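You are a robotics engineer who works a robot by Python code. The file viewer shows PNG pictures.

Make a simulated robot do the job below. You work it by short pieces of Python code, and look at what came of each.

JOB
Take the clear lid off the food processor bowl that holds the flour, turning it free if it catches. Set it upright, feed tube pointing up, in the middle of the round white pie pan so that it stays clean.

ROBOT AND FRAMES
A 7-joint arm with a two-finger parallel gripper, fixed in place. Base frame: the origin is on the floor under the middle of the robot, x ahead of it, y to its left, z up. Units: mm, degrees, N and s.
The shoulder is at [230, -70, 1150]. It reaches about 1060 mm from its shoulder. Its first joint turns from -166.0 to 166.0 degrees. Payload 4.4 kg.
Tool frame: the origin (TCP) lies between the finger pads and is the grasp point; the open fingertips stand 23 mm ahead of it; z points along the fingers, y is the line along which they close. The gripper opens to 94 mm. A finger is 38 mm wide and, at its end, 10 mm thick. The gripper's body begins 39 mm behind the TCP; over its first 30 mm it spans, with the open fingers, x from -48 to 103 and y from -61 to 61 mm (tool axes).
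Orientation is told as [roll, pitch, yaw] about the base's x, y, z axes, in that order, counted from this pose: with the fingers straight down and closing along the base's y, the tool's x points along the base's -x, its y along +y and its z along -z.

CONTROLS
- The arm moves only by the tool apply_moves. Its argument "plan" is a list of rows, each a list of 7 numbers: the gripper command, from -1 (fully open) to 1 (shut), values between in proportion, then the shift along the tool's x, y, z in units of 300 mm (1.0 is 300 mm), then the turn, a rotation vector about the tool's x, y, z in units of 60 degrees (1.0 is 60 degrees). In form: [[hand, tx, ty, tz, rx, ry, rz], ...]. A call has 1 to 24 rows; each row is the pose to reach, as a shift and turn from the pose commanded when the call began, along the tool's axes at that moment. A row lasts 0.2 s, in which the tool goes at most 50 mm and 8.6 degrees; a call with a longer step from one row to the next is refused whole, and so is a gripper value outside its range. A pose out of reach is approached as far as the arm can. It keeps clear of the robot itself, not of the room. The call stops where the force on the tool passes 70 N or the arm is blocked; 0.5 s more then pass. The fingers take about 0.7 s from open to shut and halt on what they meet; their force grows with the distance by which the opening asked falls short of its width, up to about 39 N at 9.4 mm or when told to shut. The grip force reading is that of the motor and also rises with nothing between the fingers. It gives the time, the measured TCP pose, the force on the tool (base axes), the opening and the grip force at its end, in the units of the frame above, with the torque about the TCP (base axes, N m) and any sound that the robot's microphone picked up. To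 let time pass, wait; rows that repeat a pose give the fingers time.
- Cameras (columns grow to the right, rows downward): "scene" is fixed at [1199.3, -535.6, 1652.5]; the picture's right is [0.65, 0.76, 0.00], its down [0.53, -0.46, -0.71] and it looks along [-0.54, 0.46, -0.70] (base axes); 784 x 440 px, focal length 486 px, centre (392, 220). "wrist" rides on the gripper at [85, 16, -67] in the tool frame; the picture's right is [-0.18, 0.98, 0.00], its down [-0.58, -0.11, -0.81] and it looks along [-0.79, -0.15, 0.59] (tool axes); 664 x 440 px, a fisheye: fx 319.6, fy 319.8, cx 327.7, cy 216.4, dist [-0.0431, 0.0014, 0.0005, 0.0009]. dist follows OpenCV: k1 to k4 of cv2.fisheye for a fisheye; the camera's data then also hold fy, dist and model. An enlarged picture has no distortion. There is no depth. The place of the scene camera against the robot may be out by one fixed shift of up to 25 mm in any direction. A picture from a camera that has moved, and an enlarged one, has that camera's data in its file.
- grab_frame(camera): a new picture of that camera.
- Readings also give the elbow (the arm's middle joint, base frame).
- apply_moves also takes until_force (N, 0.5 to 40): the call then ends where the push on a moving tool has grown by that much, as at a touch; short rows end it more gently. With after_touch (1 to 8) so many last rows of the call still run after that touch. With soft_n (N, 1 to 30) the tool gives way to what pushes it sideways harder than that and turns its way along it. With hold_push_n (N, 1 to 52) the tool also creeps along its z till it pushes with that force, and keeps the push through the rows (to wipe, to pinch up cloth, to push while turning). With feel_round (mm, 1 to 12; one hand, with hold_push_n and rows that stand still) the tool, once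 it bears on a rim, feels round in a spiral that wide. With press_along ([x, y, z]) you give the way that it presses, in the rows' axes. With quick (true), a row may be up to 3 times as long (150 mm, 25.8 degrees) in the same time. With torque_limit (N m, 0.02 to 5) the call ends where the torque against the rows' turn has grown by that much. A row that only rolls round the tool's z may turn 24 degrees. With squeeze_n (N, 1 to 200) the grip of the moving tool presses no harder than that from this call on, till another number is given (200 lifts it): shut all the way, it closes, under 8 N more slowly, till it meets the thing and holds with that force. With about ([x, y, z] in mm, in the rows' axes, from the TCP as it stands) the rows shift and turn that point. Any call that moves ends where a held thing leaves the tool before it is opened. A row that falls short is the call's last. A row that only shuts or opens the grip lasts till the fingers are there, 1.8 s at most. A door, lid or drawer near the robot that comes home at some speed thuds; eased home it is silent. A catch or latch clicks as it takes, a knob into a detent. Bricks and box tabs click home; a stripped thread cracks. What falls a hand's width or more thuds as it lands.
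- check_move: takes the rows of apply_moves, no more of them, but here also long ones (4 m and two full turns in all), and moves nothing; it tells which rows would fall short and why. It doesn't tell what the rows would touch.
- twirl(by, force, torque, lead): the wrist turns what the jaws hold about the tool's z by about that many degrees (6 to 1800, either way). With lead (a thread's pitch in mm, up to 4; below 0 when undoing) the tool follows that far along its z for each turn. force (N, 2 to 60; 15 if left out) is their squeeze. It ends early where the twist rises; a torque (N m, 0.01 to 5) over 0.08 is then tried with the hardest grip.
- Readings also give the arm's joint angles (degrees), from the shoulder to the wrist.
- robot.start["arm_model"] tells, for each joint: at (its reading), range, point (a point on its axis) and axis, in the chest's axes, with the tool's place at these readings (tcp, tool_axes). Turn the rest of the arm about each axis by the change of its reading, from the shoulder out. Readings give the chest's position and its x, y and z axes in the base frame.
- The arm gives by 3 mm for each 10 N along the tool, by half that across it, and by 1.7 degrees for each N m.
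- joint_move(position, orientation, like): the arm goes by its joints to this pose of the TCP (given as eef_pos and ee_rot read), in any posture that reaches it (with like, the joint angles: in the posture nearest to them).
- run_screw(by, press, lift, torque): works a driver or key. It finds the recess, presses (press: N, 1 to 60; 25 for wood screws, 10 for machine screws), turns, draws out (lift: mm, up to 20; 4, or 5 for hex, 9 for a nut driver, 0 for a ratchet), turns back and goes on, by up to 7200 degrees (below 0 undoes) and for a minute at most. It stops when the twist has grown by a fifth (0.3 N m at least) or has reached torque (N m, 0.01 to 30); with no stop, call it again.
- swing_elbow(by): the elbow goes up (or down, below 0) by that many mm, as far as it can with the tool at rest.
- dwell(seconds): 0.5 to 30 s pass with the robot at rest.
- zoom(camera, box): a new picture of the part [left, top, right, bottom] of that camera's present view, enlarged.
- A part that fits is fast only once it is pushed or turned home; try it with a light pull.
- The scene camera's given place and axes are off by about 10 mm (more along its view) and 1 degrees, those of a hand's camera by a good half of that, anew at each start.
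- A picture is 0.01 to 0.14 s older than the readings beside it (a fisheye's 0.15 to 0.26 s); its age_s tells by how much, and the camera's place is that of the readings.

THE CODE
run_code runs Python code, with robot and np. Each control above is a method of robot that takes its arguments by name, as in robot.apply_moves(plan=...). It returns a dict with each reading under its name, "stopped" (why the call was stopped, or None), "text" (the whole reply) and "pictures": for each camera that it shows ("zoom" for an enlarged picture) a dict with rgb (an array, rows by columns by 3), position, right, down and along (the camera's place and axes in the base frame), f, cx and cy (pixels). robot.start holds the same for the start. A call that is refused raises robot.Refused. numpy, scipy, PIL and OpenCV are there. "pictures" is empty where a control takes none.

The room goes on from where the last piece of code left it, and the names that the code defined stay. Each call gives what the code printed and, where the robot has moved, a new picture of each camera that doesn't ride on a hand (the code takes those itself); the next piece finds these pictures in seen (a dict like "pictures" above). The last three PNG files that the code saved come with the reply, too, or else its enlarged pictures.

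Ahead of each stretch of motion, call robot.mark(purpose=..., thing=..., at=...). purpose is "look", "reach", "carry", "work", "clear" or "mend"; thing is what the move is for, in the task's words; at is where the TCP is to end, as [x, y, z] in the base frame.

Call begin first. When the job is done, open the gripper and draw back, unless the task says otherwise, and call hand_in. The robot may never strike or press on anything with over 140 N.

Request:
begin()

```text
The code runs in /workdir/runs/start0.
t: 0.0
eef_pos: [488.3, -294.8, 1230.1]
ee_rot: [0.1, -0.1, 0.0]
contact_force: [-0.5, 0.1, -0.9]
wrist_torque: [0.02, -0.01, -0.03]
opening: 94.1
finger_force: 0.1
joint angles: [39.6, -7.3, -1.5, 133.2, -0.2, 54.0, -41.0]
elbow: [215.8, -61.3, 1619.7]
chest position: [231.2, -0.2, 1149.0]
chest axes: [[1.0, -0.0002, -0.0009], [0.0002, 1.0, 0.0005], [0.0009, -0.0005, 1.0]]
at 0 s; pictures: scene
```

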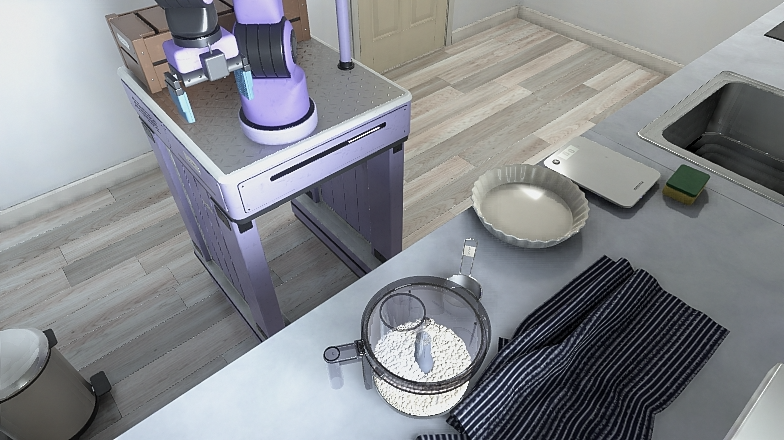

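```python
from PIL import Image
print(robot.start.keys())
print(robot.start['text'])
print(robot.start['arm_model'])
z1=robot.zoom(camera='scene',box=[310,225,520,435])
z2=robot.zoom(camera='scene',box=[455,140,605,270])
w=robot.grab_frame(camera='wrist')
def save(p,n): Image.fromarray(np.asarray(p['rgb']).astype(np.uint8)).save(n)
save(z1['pictures']['zoom'],'z1.png');save(z2['pictures']['zoom'],'z2.png');save(w['pictures']['wrist'],'w0.png')
for p in (z1['pictures']['zoom'],z2['pictures']['zoom'],w['pictures']['wrist']):
    print({k:(v if k!='rgb' else v.shape) for k,v in p.items()})
```

```text
dict_keys(['stopped', 'text', 't', 'eef_pos', 'ee_rot', 'contact_force', 'wrist_torque', 'opening', 'finger_force', 'joint angles', 'elbow', 'chest position', 'chest axes', 'pictures', 'arm_model'])
t: 0.0
eef_pos: [488.3, -294.8, 1230.1]
ee_rot: [0.1, -0.1, 0.0]
contact_force: [-0.5, 0.1, -0.9]
wrist_torque: [0.02, -0.01, -0.03]
opening: 94.1
finger_force: 0.1
joint angles: [39.6, -7.3, -1.5, 133.2, -0.2, 54.0, -41.0]
elbow: [215.8, -61.3, 1619.7]
chest position: [231.2, -0.2, 1149.0]
chest axes: [[1.0, -0.0002, -0.0009], [0.0002, 1.0, 0.0005], [0.0009, -0.0005, 1.0]]
{'at': [39.58, -7.25, -1.53, 133.24, -0.19, 54.01, -40.99], 'range': [[-164.0, 164.0], [-84.0, 118.0], [-147.0, 147.0], [2.0, 147.0], [-164.0, 164.0], [-115.0, 115.0], [-172.0, 172.0]], 'point': [[-0.9, -69.6, -159.5], [-1.1, -69.5, 0.5], [-14.8, -58.2, 139.3], [-15.6, -59.0, 468.5], [83.7, -145.5, 424.7], [255.7, -294.8, 259.7], [255.8, -294.8, 189.7]], 'axis': [[0.0009, -0.0005, -1.0], [0.6372, 0.7707, 0.0003], [-0.0982, 0.0809, 0.9919], [0.6573, 0.7536, 0.0036], [0.6116, -0.5306, -0.5868], [0.6559, 0.7549, 0.001], [0.0014, 0.0001, -1.0]], 'slides': [False, False, False, False, False, False, False], 'tcp': [256.0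, -294.7, 82.7], 'tool_axes': [[-1.0, 0.0, -0.0014], [0.0, 1.0, 0.0001], [0.0014, 0.0001, -1.0]]}
{'position': array([1199.3, -535.6, 1652.5]), 'right': array([0.6494, 0.7605, 0.    ]), 'down': array([ 0.5344, -0.4563, -0.7114]), 'along': array([-0.541 ,  0.462 , -0.7028]), 'f': 1018.1, 'cx': 343.8, 'cy': -10.5, 'age_s': 0.049, 'rgb': (440, 784, 3)}
{'position': array([1199.3, -535.6, 1652.5]), 'right': array([0.6494, 0.7605, 0.    ]), 'down': array([ 0.5344, -0.4563, -0.7114]), 'along': array([-0.541 ,  0.462 , -0.7028]), 'f': 1644.7, 'cx': -75.1, 'cy': 270.8, 'age_s': 0.049, 'rgb': (440, 784, 3)}
{'position': array([ 403.2, -280.6, 1298.8]), 'right': array([ 0.1856,  0.9827, -0.0015]), 'down': array([ 0.5815, -0.1086,  0.8063]), 'along': array([ 0.7921, -0.1506, -0.5915]), 'f': 319.6, 'cx': 327.7, 'cy': 216.4, 'fy': 319.8, 'dist': array([-0.0431,  0.0014,  0.0005,  0.0009]), 'model': 'fisheye', 'age_s': 0.201, 'rgb': (440, 664, 3)}
at 0 s; pictures: z1.png, z2.png, w0.png
```

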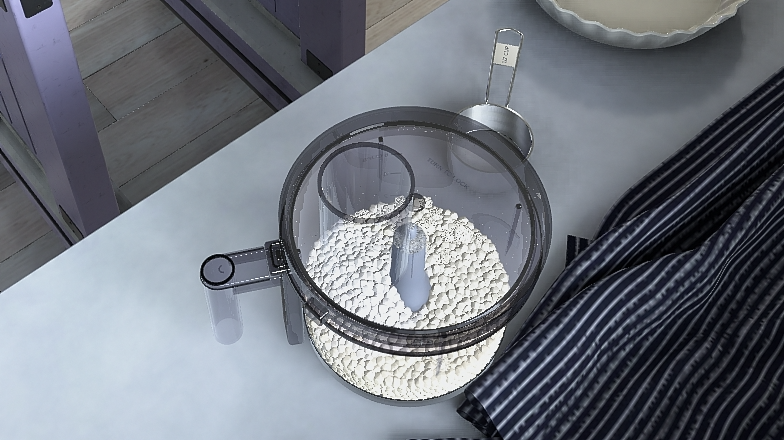

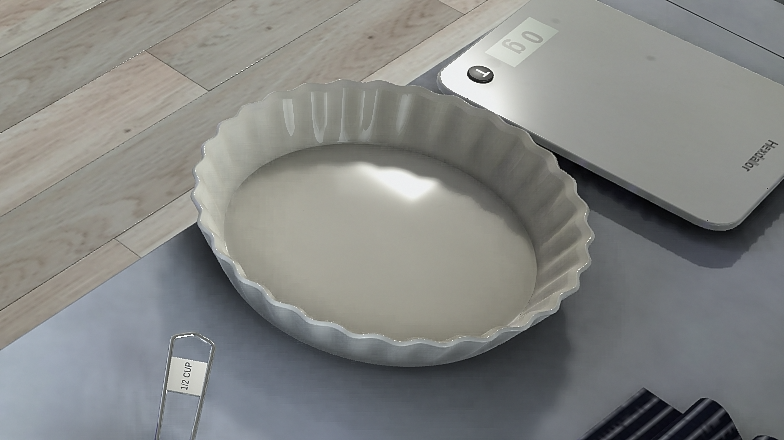

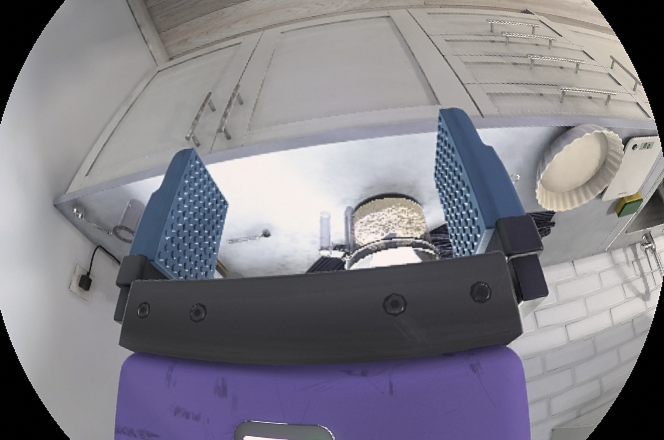

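```python
z3=robot.zoom(camera='scene',box=[318,300,418,400])['pictures']['zoom']
z4=robot.zoom(camera='scene',box=[355,268,500,420])['pictures']['zoom']
z5=robot.zoom(camera='wrist',box=[300,170,460,290])['pictures']['zoom']
def up(p,n,s=2): 
    im=Image.fromarray(np.asarray(p['rgb']).astype(np.uint8)); im.resize((im.width*s,im.height*s),Image.LANCZOS).save(n)
up(z3,'z3.png');up(z4,'z4.png');up(z5,'z5.png')
def info(p): print({k:(v if k!='rgb' else v.shape) for k,v in p.items()})
for p in (z3,z4,z5): info(p)
```

```text
{'position': array([1199.3, -535.6, 1652.5]), 'right': array([0.6494, 0.7605, 0.    ]), 'down': array([ 0.5344, -0.4563, -0.7114]), 'along': array([-0.541 ,  0.462 , -0.7028]), 'f': 2138.0, 'cx': 497.6, 'cy': -352.0, 'age_s': 0.049, 'rgb': (440, 784, 3)}
{'position': array([1199.3, -535.6, 1652.5]), 'right': array([0.6494, 0.7605, 0.    ]), 'down': array([ 0.5344, -0.4563, -0.7114]), 'along': array([-0.541 ,  0.462 , -0.7028]), 'f': 1406.6, 'cx': 289.2, 'cy': -138.9, 'age_s': 0.049, 'rgb': (440, 784, 3)}
{'position': array([ 403.2, -280.6, 1298.8]), 'right': array([ 0.1856,  0.9827, -0.0015]), 'down': array([ 0.5815, -0.1086,  0.8063]), 'along': array([ 0.7921, -0.1506, -0.5915]), 'f': 1225.2, 'cx': 108.8, 'cy': 273.5, 'age_s': 0.201, 'rgb': (664, 664, 3)}
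at 0 s; pictures: z3.png, z4.png, z5.png
```

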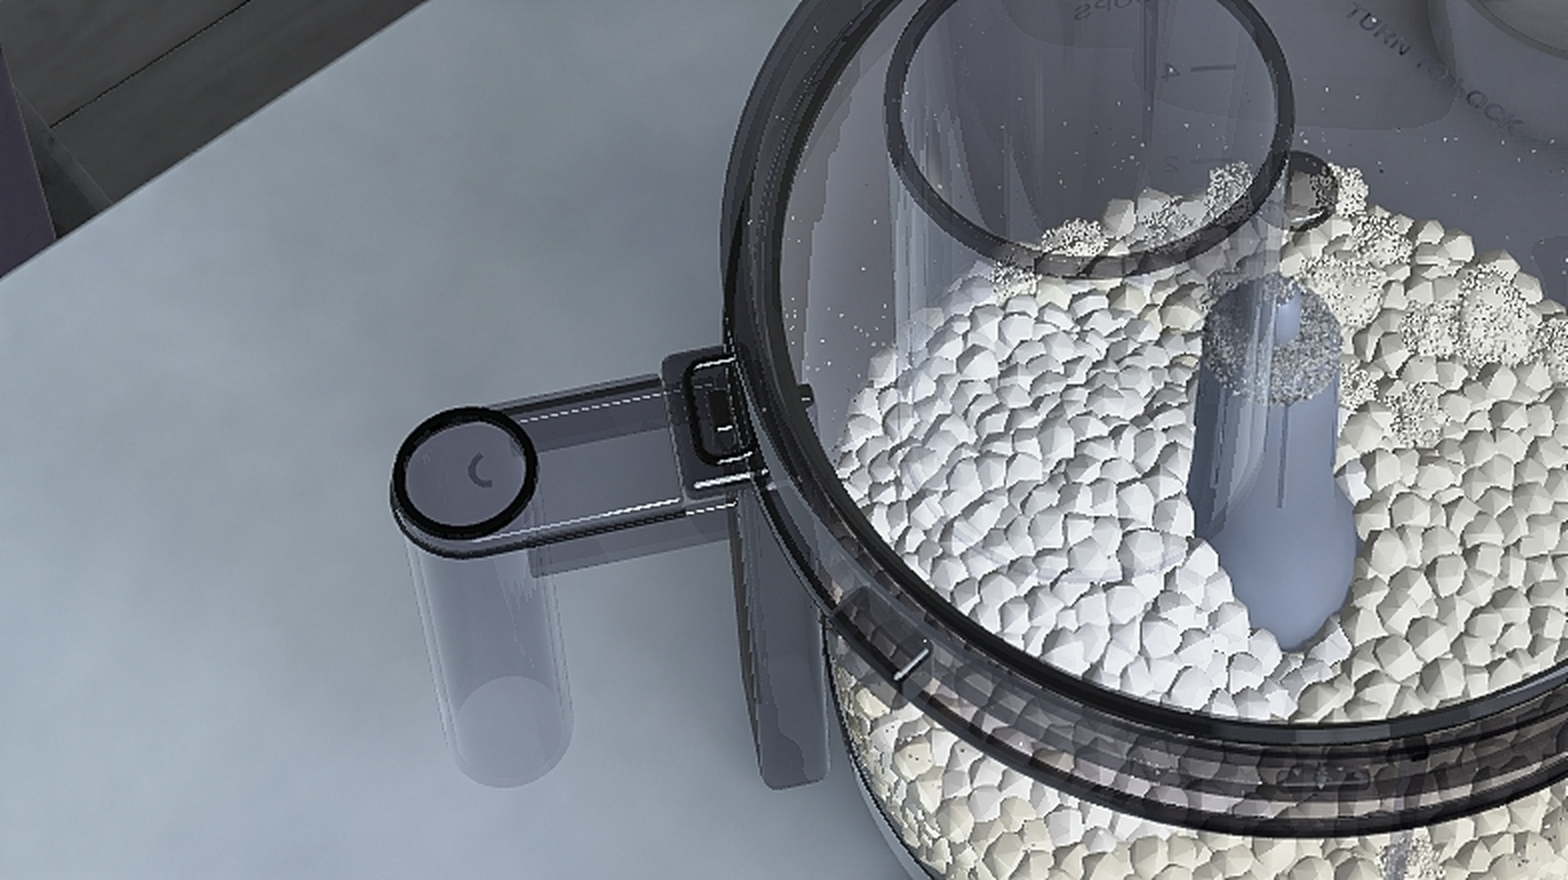

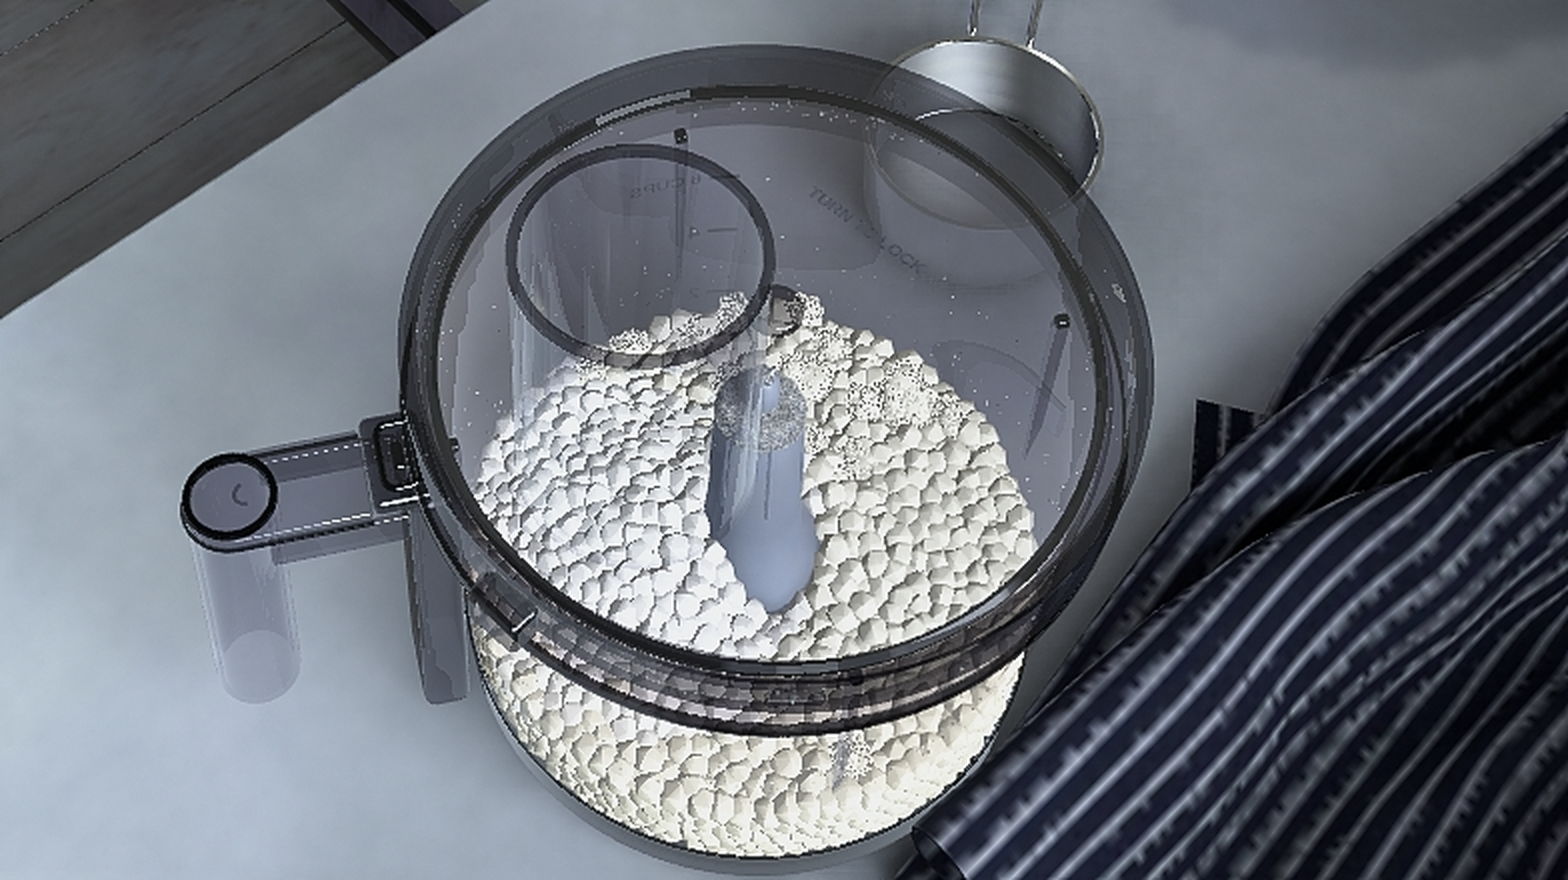

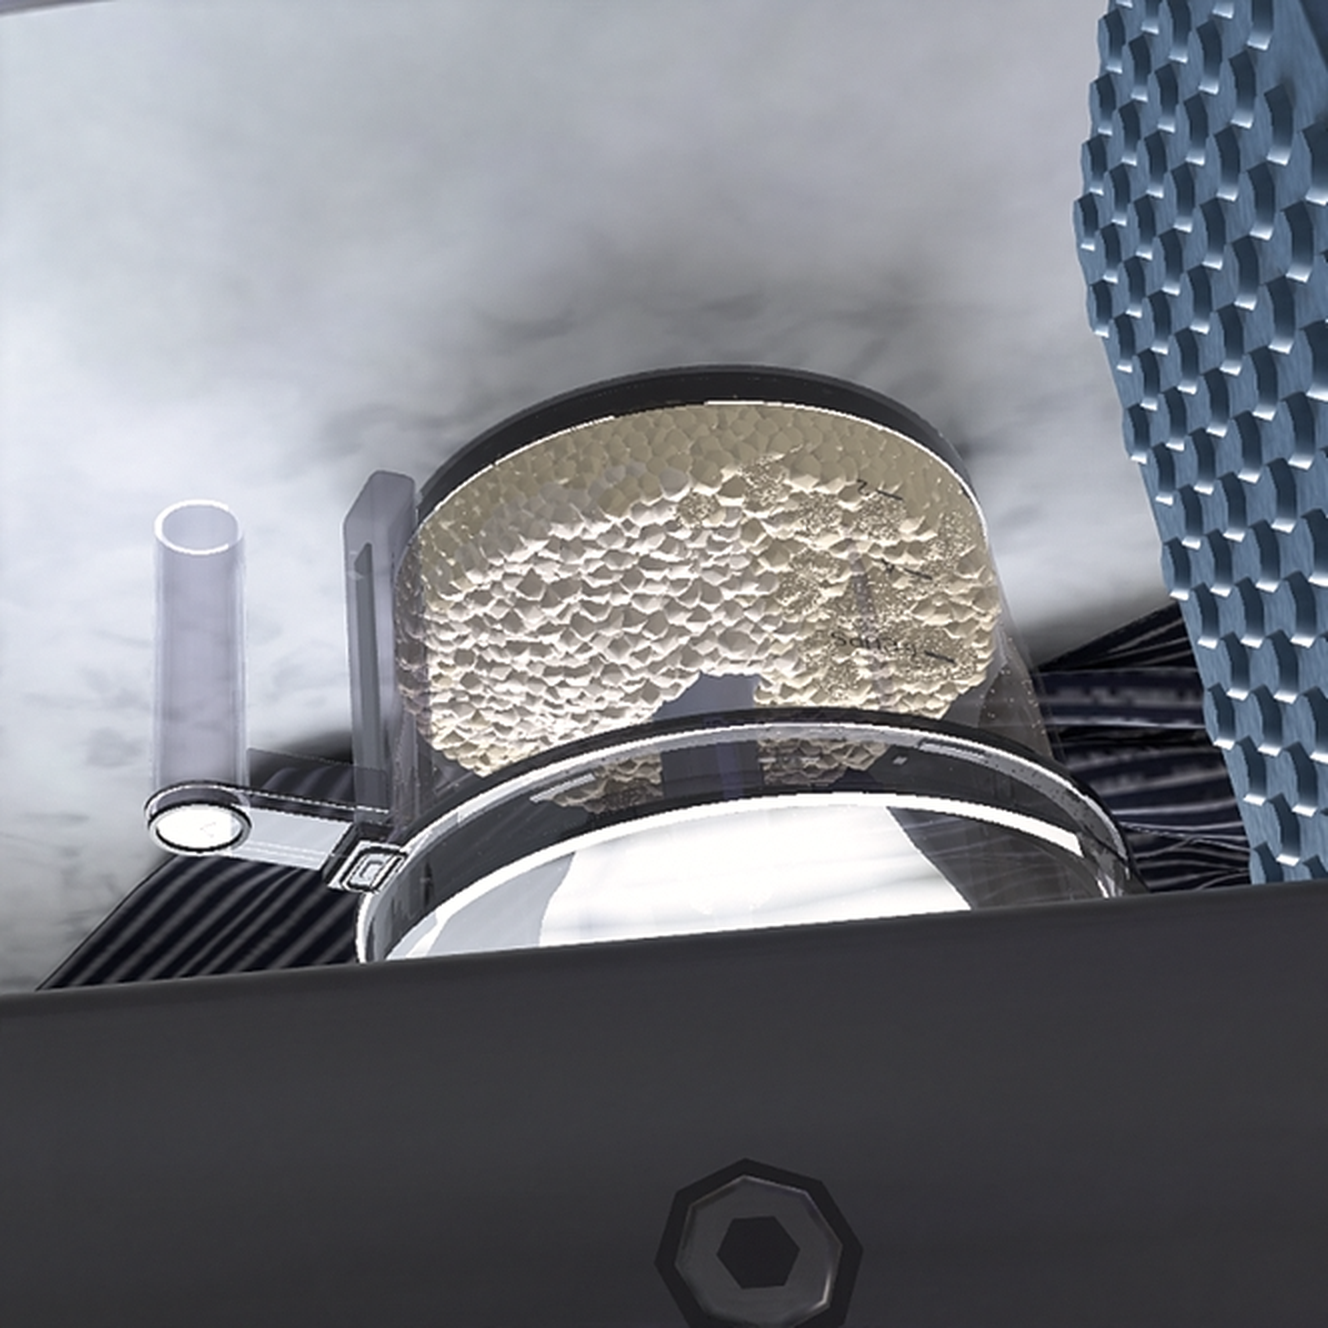

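```python
import cv2
def zoomavg(cam,box,n=1):
    ps=[robot.zoom(camera=cam,box=box)['pictures']['zoom'] for i in range(n)]
    p=dict(ps[0]); p['rgb']=np.mean([np.asarray(q['rgb'],float) for q in ps],0)
    return p
def enh(p,n,s=2,clip=3):
    a=np.asarray(p['rgb']).clip(0,255).astype(np.uint8)
    lab=cv2.cvtColor(a,cv2.COLOR_RGB2LAB); lab[...,0]=cv2.createCLAHE(clip,(4,4)).apply(lab[...,0])
    a=cv2.cvtColor(lab,cv2.COLOR_LAB2RGB)
    im=Image.fromarray(a); im.resize((int(im.width*s),int(im.height*s)),Image.LANCZOS).save(n)
za=zoomavg('scene',[410,270,500,345]);zb=zoomavg('scene',[352,270,440,345]);zc=zoomavg('scene',[360,335,495,410])
enh(za,'za.png');enh(zb,'zb.png');enh(zc,'zc.png')
for p in (za,zb,zc): info(p)
```

```text
{'position': array([1199.3, -535.6, 1652.5]), 'right': array([0.6494, 0.7605, 0.    ]), 'down': array([ 0.5344, -0.4563, -0.7114]), 'along': array([-0.541 ,  0.462 , -0.7028]), 'f': 2850.7, 'cx': 22.4, 'cy': -293.3, 'age_s': 0.049, 'rgb': (440, 784, 3)}
{'position': array([1199.3, -535.6, 1652.5]), 'right': array([0.6494, 0.7605, 0.    ]), 'down': array([ 0.5344, -0.4563, -0.7114]), 'along': array([-0.541 ,  0.462 , -0.7028]), 'f': 2850.7, 'cx': 368.5, 'cy': -293.3, 'age_s': 0.049, 'rgb': (440, 784, 3)}
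{'position': array([1199.3, -535.6, 1652.5]), 'right': array([0.6494, 0.7605, 0.    ]), 'down': array([ 0.5344, -0.4563, -0.7114]), 'along': array([-0.541 ,  0.462 , -0.7028]), 'f': 2821.9, 'cx': 185.8, 'cy': -665.6, 'age_s': 0.049, 'rgb': (440, 784, 3)}
at 0 s; pictures: za.png, zb.png, zc.png
```

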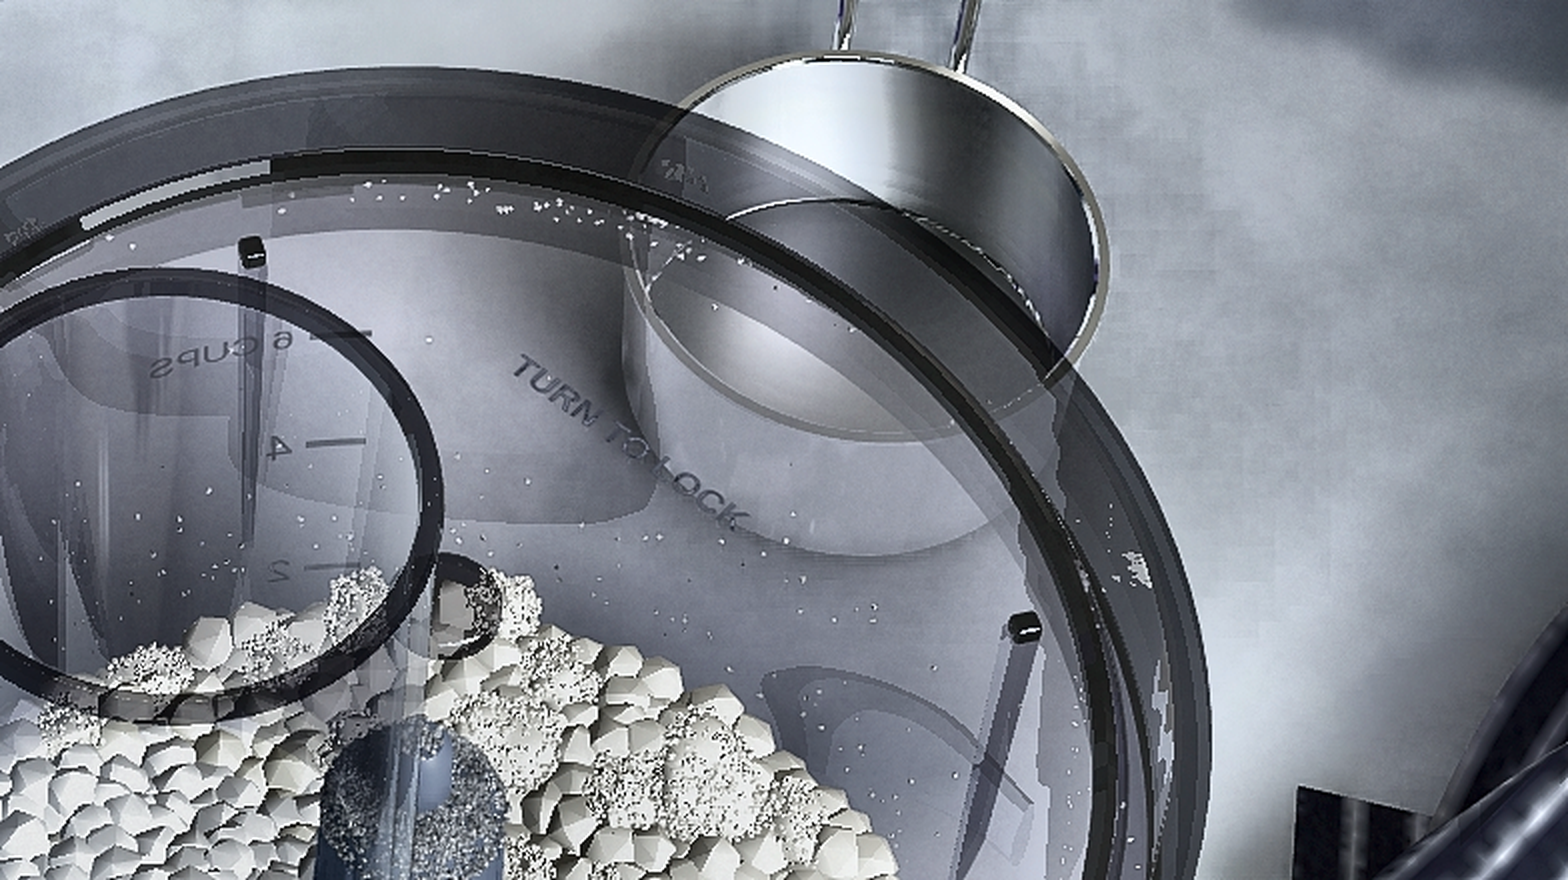

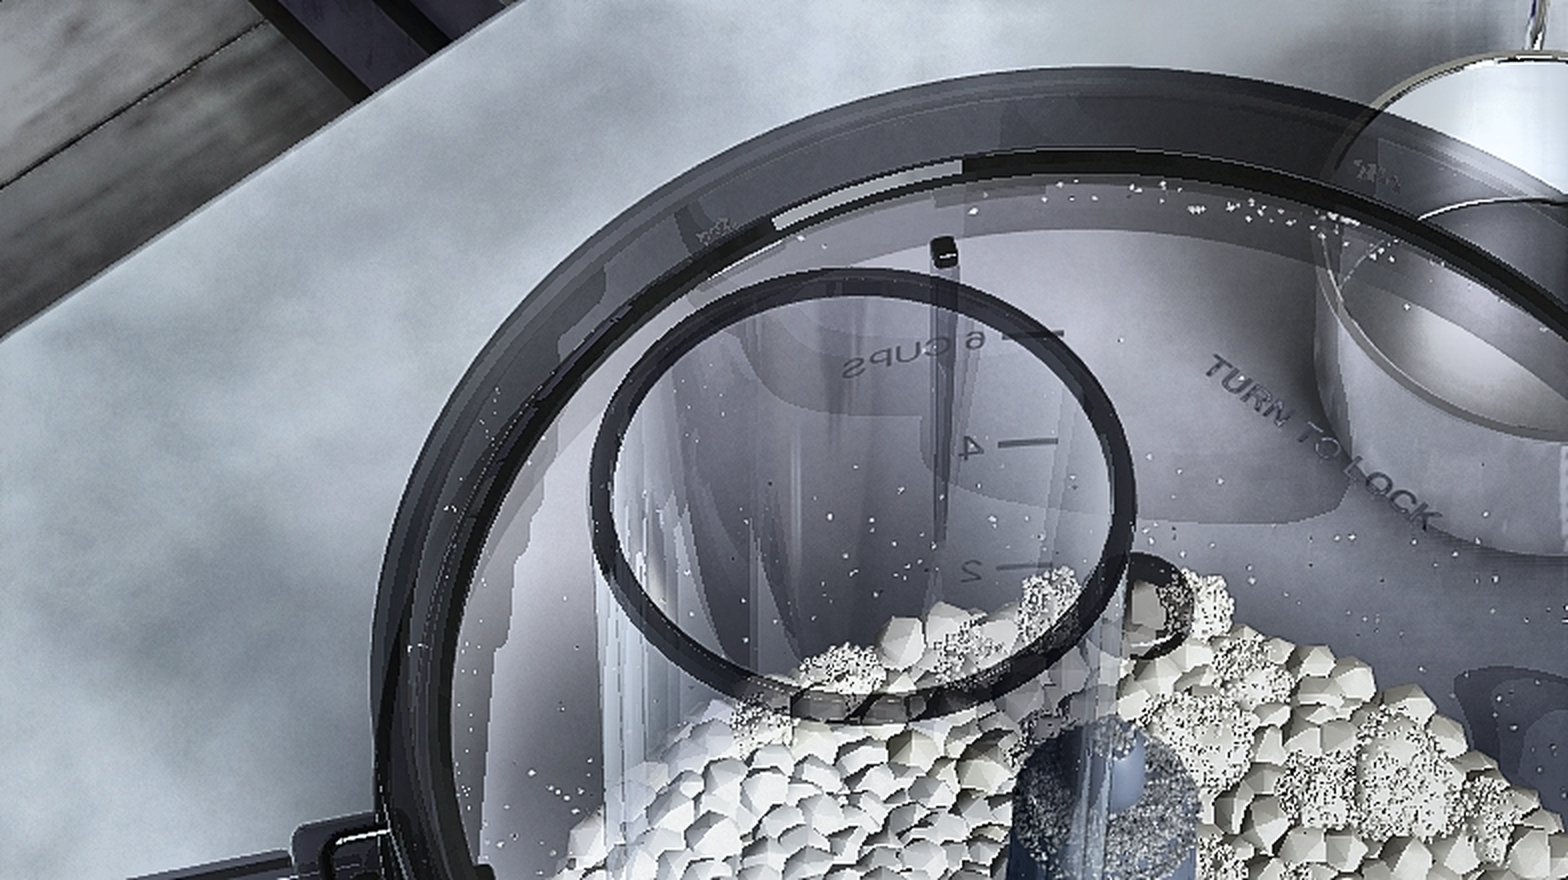

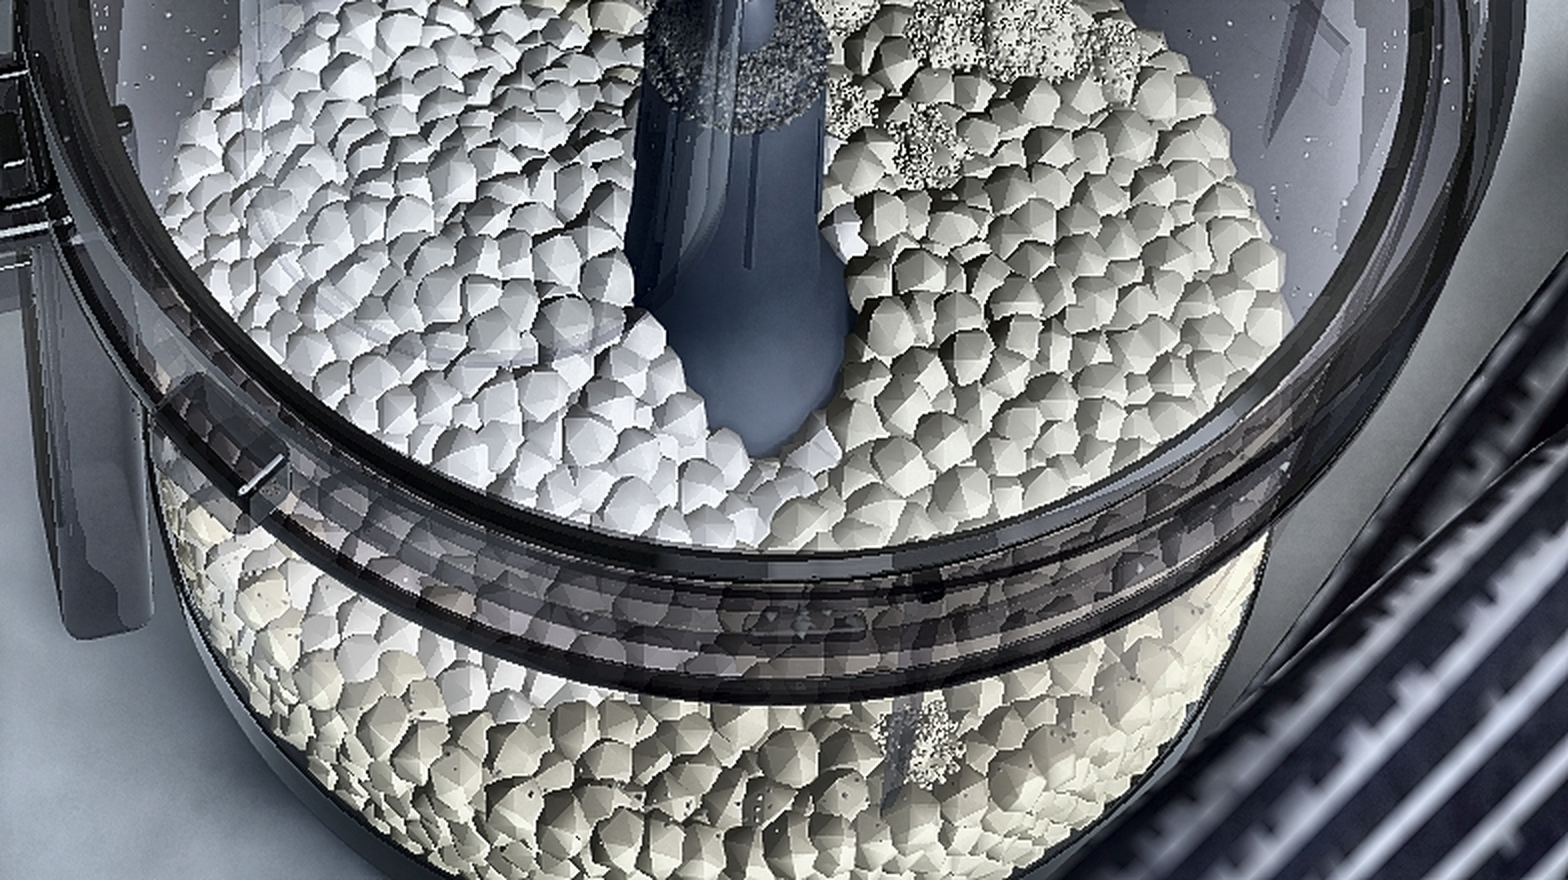

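```python
from scipy.spatial.transform import Rotation as Rot
from scipy.optimize import least_squares
def ray(p,u,v):
    if p.get('model')=='fisheye':
        K=np.array([[p['f'],0,p['cx']],[0,p['fy'],p['cy']],[0,0,1]])
        x,y=cv2.fisheye.undistortPoints(np.array([[[u,v]]],float),K,np.array(p['dist'],float))[0,0]
    else:
        x=(u-p['cx'])/p['f'];y=(v-p['cy'])/p['f']
    d=np.array(p['along'])+x*np.array(p['right'])+y*np.array(p['down'])
    return np.array(p['position'],float),d/np.linalg.norm(d)
def proj(p,X):
    X=np.atleast_2d(X)-np.array(p['position']);c=np.stack([X@p['right'],X@p['down'],X@p['along']],1)
    if p.get('model')=='fisheye':
        r=np.hypot(c[:,0],c[:,1]);th=np.arctan2(r,c[:,2]);k=p['dist']
        td=th*(1+k[0]*th**2+k[1]*th**4+k[2]*th**6+k[3]*th**8)
        return np.stack([p['cx']+p['f']*td*c[:,0]/r,p['cy']+p['fy']*td*c[:,1]/r],1)
    return np.stack([p['cx']+p['f']*c[:,0]/c[:,2],p['cy']+p['f']*c[:,1]/c[:,2]],1)
def tri(*rs):
    A=np.zeros((3,3));b=np.zeros(3)
    for o,d in rs:
        M=np.eye(3)-np.outer(d,d);A+=M;b+=M@o
    X=np.linalg.solve(A,b)
    return X,[np.linalg.norm(np.cross(X-o,d)) for o,d in rs]
def onz(p,u,v,z):
    o,d=ray(p,u,v);return o+d*(z-o[2])/d[2]
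np.set_printoptions(precision=2,suppress=True)
print('handle top',tri(ray(z3,465/2,472/2),ray(z5,198/2,826/2)))
print('handle bot',tri(ray(z3,512/2,730/2),ray(z5,198/2,527/2)))
print('catch',tri(ray(z3,720/2,410/2),ray(z5,372/2,870/2)))
z6=robot.zoom(camera='wrist',box=[505,100,664,240])['pictures']['zoom']
z7=robot.zoom(camera='scene',box=[455,120,725,265])['pictures']['zoom']
z8=robot.zoom(camera='scene',box=[140,10,300,135])['pictures']['zoom']
up(z6,'z6.png');up(z7,'z7.png');up(z8,'z8.png')
for p in (z6,z7,z8): info(p)
```

```text
handle top (array([ 868.87, -370.32, 1028.07]), [np.float64(3.089275810176654), np.float64(3.089275810176538)])
handle bot (array([ 870.97, -371.  ,  943.85]), [np.float64(3.3560664747938396), np.float64(3.356066474793761)])
catch (array([ 889.05, -333.86, 1032.19]), [np.float64(3.6503867028130754), np.float64(3.650386702813063)])
{'position': array([ 403.2, -280.6, 1298.8]), 'right': array([ 0.19,  0.98, -0.  ]), 'down': array([ 0.58, -0.11,  0.81]), 'along': array([ 0.79, -0.15, -0.59]), 'f': 290.6, 'cx': 40.6, 'cy': 623.1, 'age_s': 0.201, 'rgb': (664, 664, 3)}
{'position': array([1199.3, -535.6, 1652.5]), 'right': array([0.65, 0.76, 0.  ]), 'down': array([ 0.53, -0.46, -0.71]), 'along': array([-0.54,  0.46, -0.7 ]), 'f': 1411.0, 'cx': -182.9, 'cy': 299.9, 'age_s': 0.049, 'rgb': (440, 784, 3)}
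{'position': array([1199.3, -535.6, 1652.5]), 'right': array([0.65, 0.76, 0.  ]), 'down': array([ 0.53, -0.46, -0.71]), 'along': array([-0.54,  0.46, -0.7 ]), 'f': 1710.4, 'cx': 997.4, 'cy': 739.2, 'age_s': 0.049, 'rgb': (440, 784, 3)}
at 0 s; pictures: z6.png, z7.png, z8.png
```

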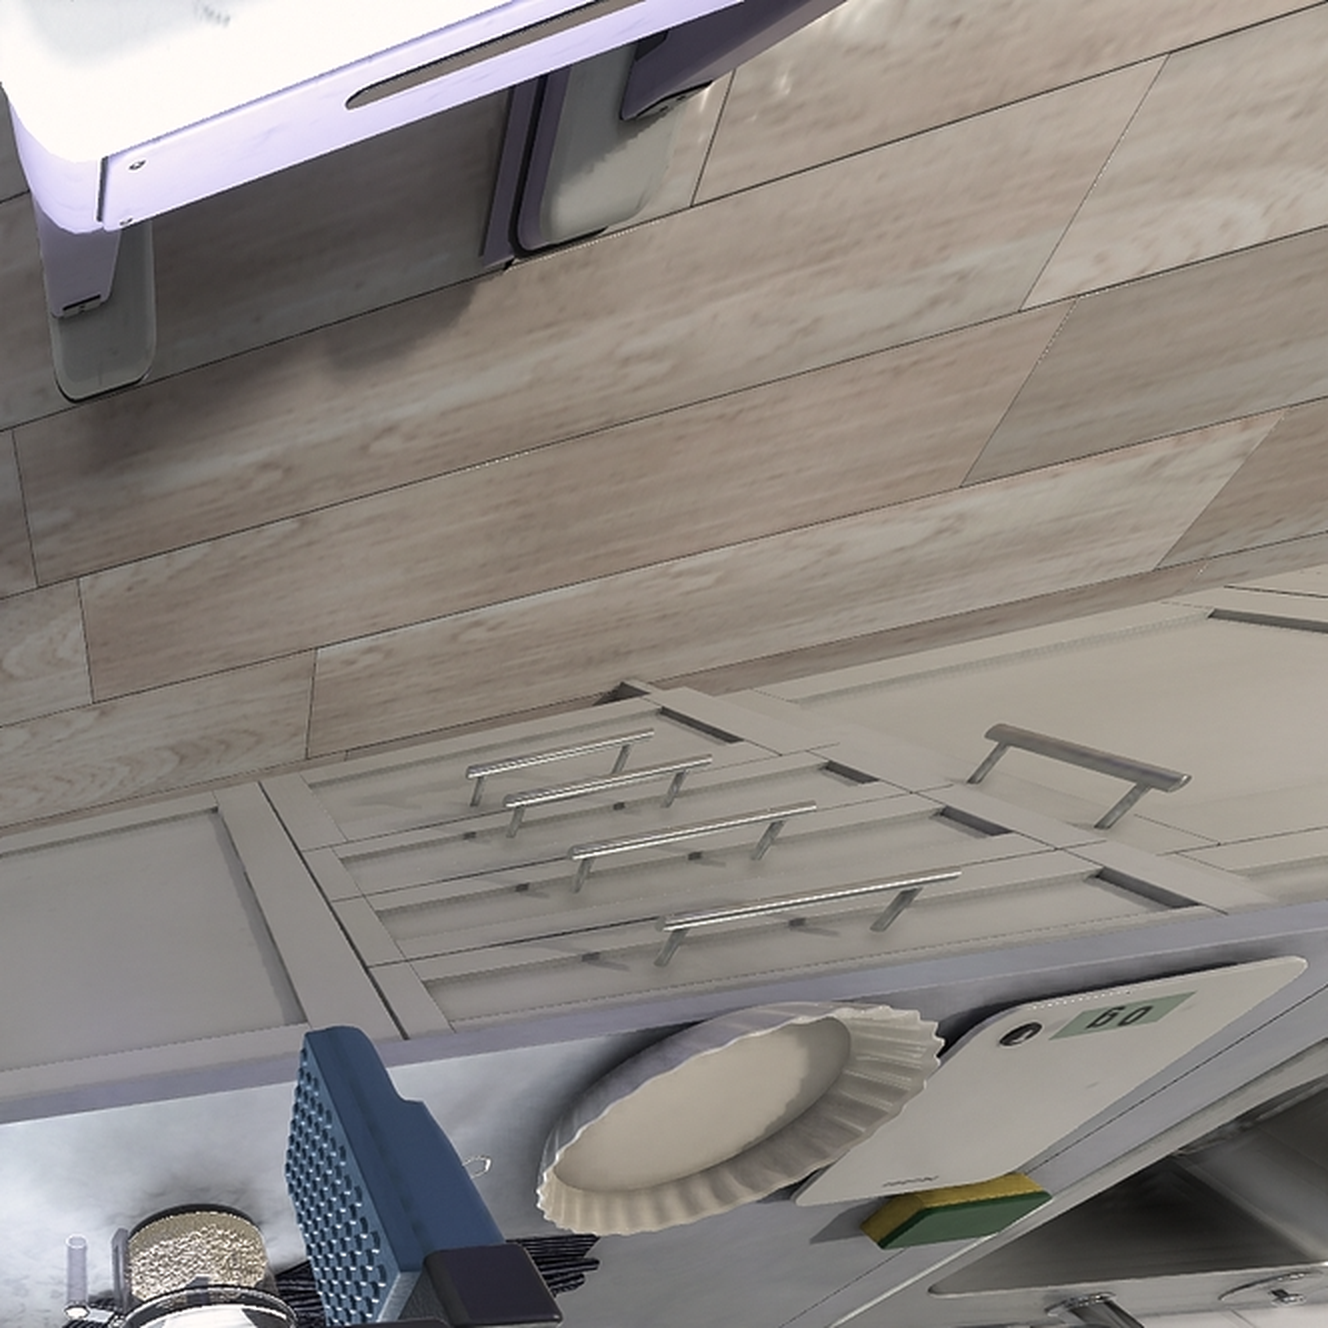

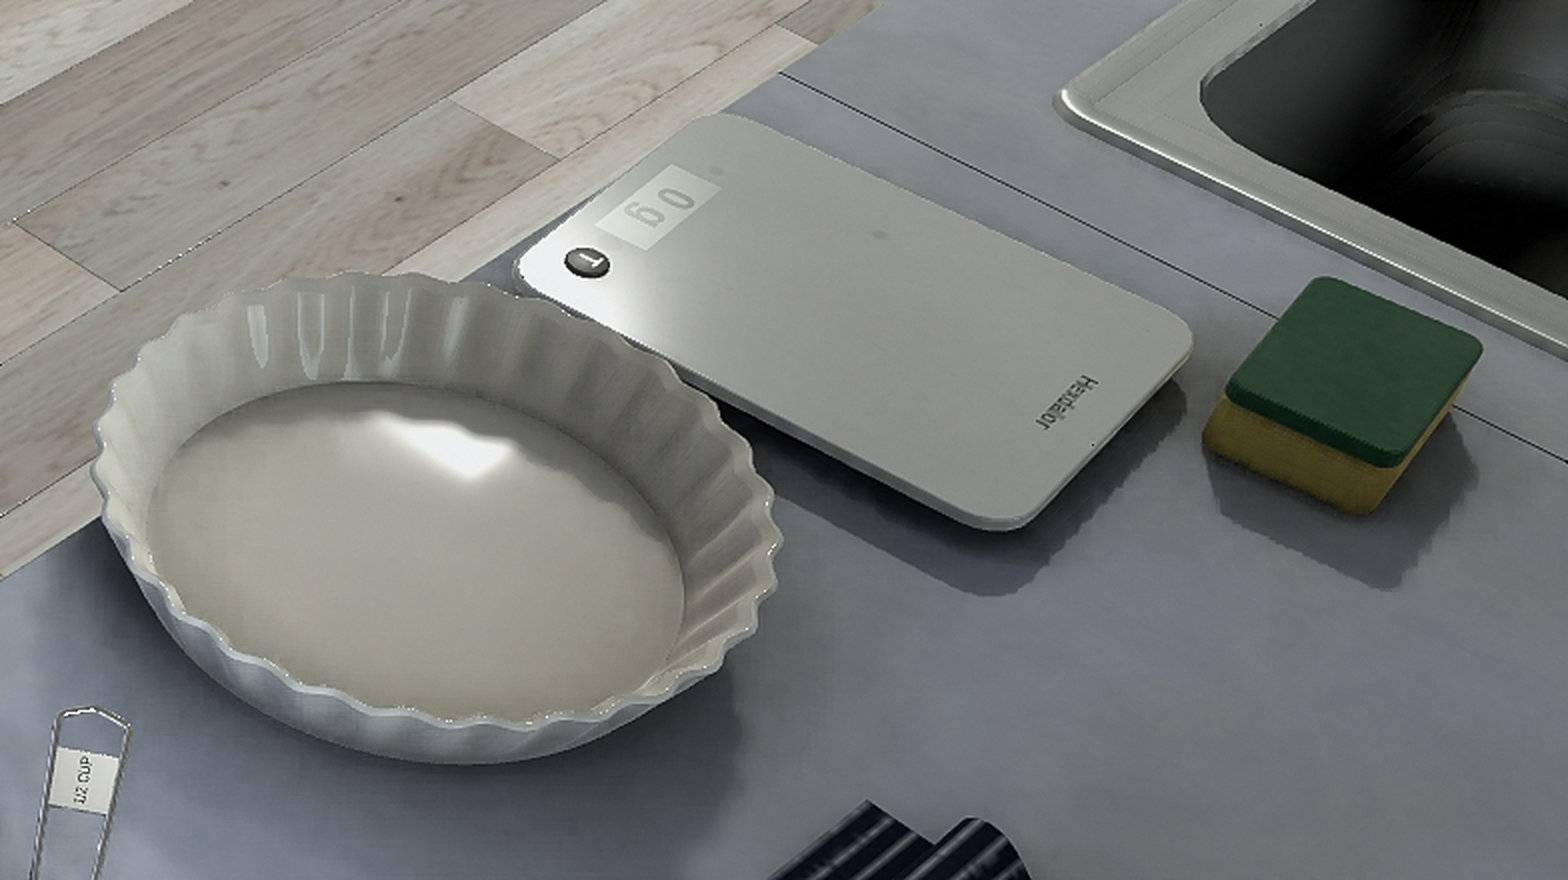

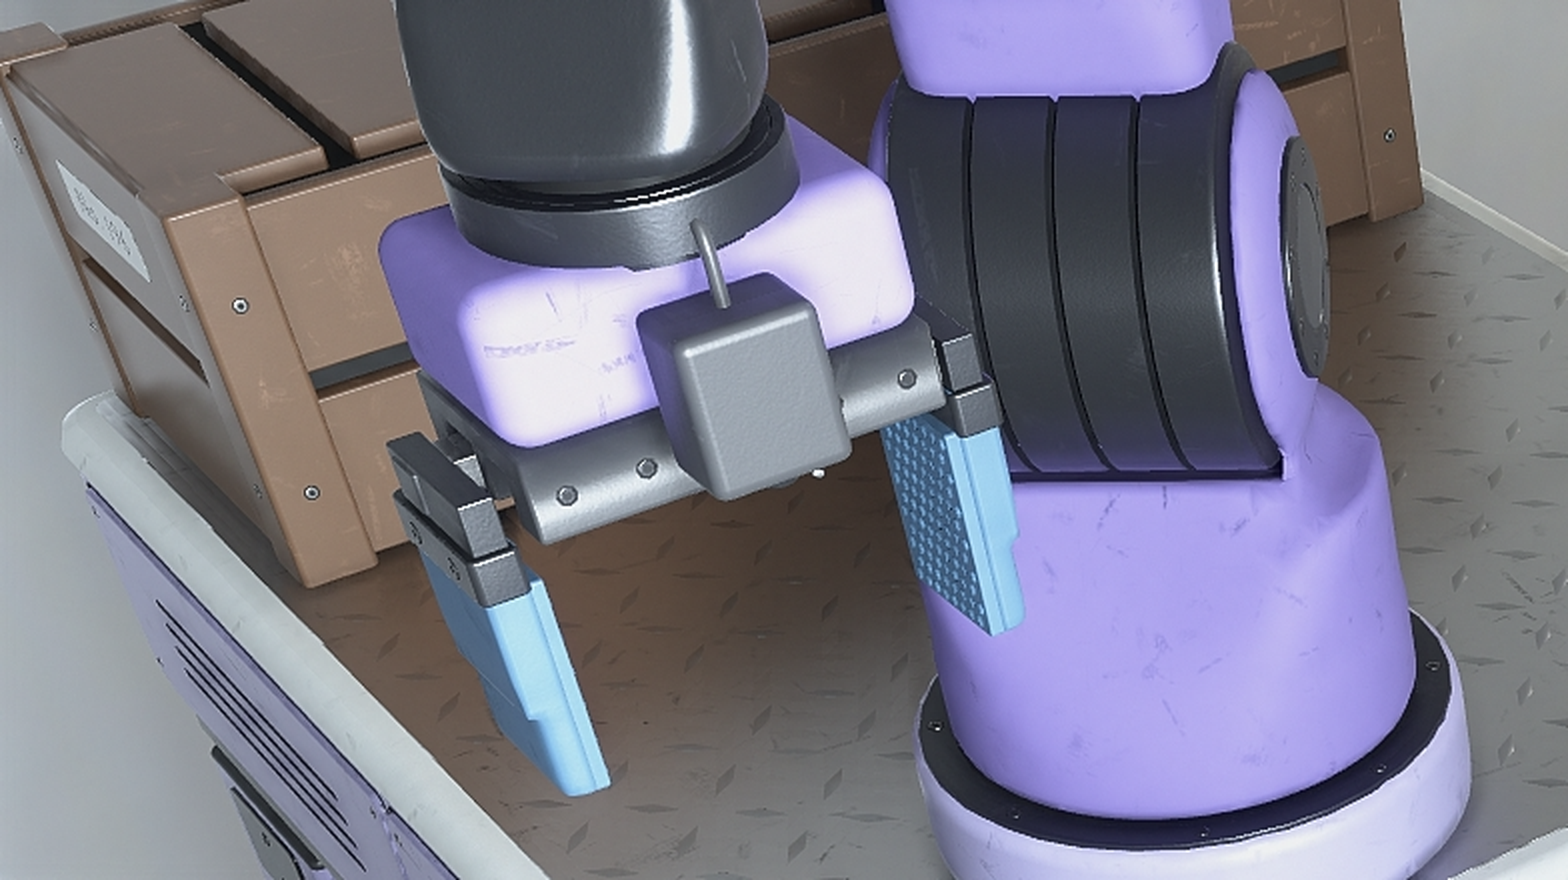

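```python
pairs=[((587,262),(1020,1034)),((595,222),(1081,1011)),((672,164),(1195,992)),((721,187),(1156,1024)),((645,249),(1050,1037)),((92,708),(488,1161))]
for a,b in pairs: print(tri(ray(z7,a[0]/2,a[1]/2),ray(z6,b[0]/2,b[1]/2)))
print(proj(z8,np.array([[507.3,-341.8,1207.1],[507.3,-247.8,1207.1],[469.3,-247.8,1207.1]]))*2)
def circ(p,pts,z,s=2):
    P=np.array([onz(p,u/s,v/s,z)[:2] for u,v in pts])
    r=least_squares(lambda q:np.linalg.norm(P-q[:2],axis=1)-q[2],[*P.mean(0),50])
    return r.x,np.abs(r.fun).max()
lidtop=[(760,44),(600,75),(480,170),(415,280),(398,370),(950,78),(1080,185),(1140,290),(1154,380),(800,680),(650,660),(950,650)]
tube=[(640,144),(560,170),(506,258),(560,345),(650,367),(730,342),(775,258),(730,172)]
base=[(770,876),(620,835),(520,755),(480,680)]
pan=[(400,381),(250,397),(170,460),(147,520),(550,425),(650,505),(684,590),(670,665)]
for z in (1040,1050,1060): print('lid',z,circ(z4,lidtop,z))
for z in (1090,1110,1130): print('tube',z,circ(z4,tube,z))
for z in (900,910,920): print('base',z,circ(z4,base,z)); print('pan',z,circ(z7,pan,z))
```

```text
(array([763.75, 334.36, 942.59]), [np.float64(11.981440136479934), np.float64(11.981440136479998)])
(array([750.45, 357.84, 942.39]), [np.float64(12.795275632188584), np.float64(12.795275632188314)])
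(array([747.42, 416.18, 942.2 ]), [np.float64(12.656306639933323), np.float64(12.656306639933348)])
(array([770.58, 416.97, 943.65]), [np.float64(12.072734333765176), np.float64(12.072734333765252)])
(array([772.79, 361.71, 940.54]), [np.float64(12.107893988975611), np.float64(12.107893988975782)])
(array([808.1 ,  -6.72, 959.72]), [np.float64(7.883269641114555), np.float64(7.883269641114665)])
[[ 665.11  855.92]
 [1033.59  710.02]
 [ 956.71  646.19]]
lid 1040 (array([ 928.48, -237.47,   94.28]), np.float64(2.512068354190248))
lid 1050 (array([ 932.9 , -242.34,   92.75]), np.float64(2.4710549906702965))
lid 1060 (array([ 937.32, -247.2 ,   91.21]), np.float64(2.430041630075337))
tube 1090 (array([ 913.26, -271.44,   31.93]), np.float64(0.7572523819051433))
tube 1110 (array([ 923.43, -280.83,   30.79]), np.float64(0.7303278546131686))
tube 1130 (array([ 933.6 , -290.23,   29.66]), np.float64(0.703403327280764))
base 900 (array([ 924.01, -230.56,   87.14]), np.float64(0.46045666515264827))
pan 900 (array([794.92, 205.08, 102.2 ]), np.float64(1.2630158919758827))
base 910 (array([ 927.67, -234.61,   85.98]), np.float64(0.45433763480959044))
pan 910 (array([800.3 , 195.24, 100.85]), np.float64(1.2462316273000482))
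base 920 (array([ 931.33, -238.67,   84.82]), np.float64(0.44821860811801173))
pan 920 (array([805.67, 185.4 ,  99.49]), np.float64(1.2294473636978012))
at 0 s; pictures: none, as the robot has not moved
```

```python
lc=circ(z4,lidtop,1045)[0];print(lc, onz(z4,778/2,312/2,1045))
pb=onz(z3,1110/2,583/2,1045);print('tube foot front',pb)
for z in (1090,1100,1110,1120,1130,1140):
    t=circ(z4,tube,z)[0];print(z,t,np.linalg.norm(pb[:2]-t[:2]),t[:2]-lc[:2])
print('text dir',onz(za,520/2,365/2,1045),onz(za,740/2,520/2,1045))
for n,(p,u,v,z) in dict(handle=(z3,465,472,1028),catch=(z3,715,410,1032),tab=(z3,880,640,1033)).items():
    X=onz(p,u/2,v/2,z);d=X[:2]-lc[:2];print(n,X,np.linalg.norm(d),np.degrees(np.arctan2(d[1],d[0])))
zd=zoomavg('scene',[335,325,405,395],3);enh(zd,'zd.png')
```

```text
[ 930.69 -239.9    93.51] [ 926.28 -235.9  1045.  ]
tube foot front [ 958.98 -306.97 1045.  ]
1090 [ 913.26 -271.44   31.93] 57.90583301906864 [-17.44 -31.54]
1100 [ 918.34 -276.14   31.36] 51.01231929942546 [-12.35 -36.23]
1110 [ 923.43 -280.83   30.79] 44.12771049108759 [ -7.27 -40.93]
1120 [ 928.51 -285.53   30.23] 37.25694346409385 [ -2.18 -45.63]
1130 [ 933.6  -290.23   29.66] 30.409401994054477 [  2.91 -50.32]
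1140 [ 938.68 -294.92   29.09] 23.60530688632502 [  7.99 -55.02]
text dir [ 905.23 -203.41 1045.  ] [ 940.59 -198.81 1045.  ]
handle [ 869.45 -367.24 1028.  ] 141.302500165466 -115.68491338696444
catch [ 888.87 -330.69 1032.  ] 99.95992041858567 -114.73442750414378
tab [ 938.15 -336.26 1033.  ] 96.64649944473106 -85.57494727545689
at 0 s; pictures: zd.png
```

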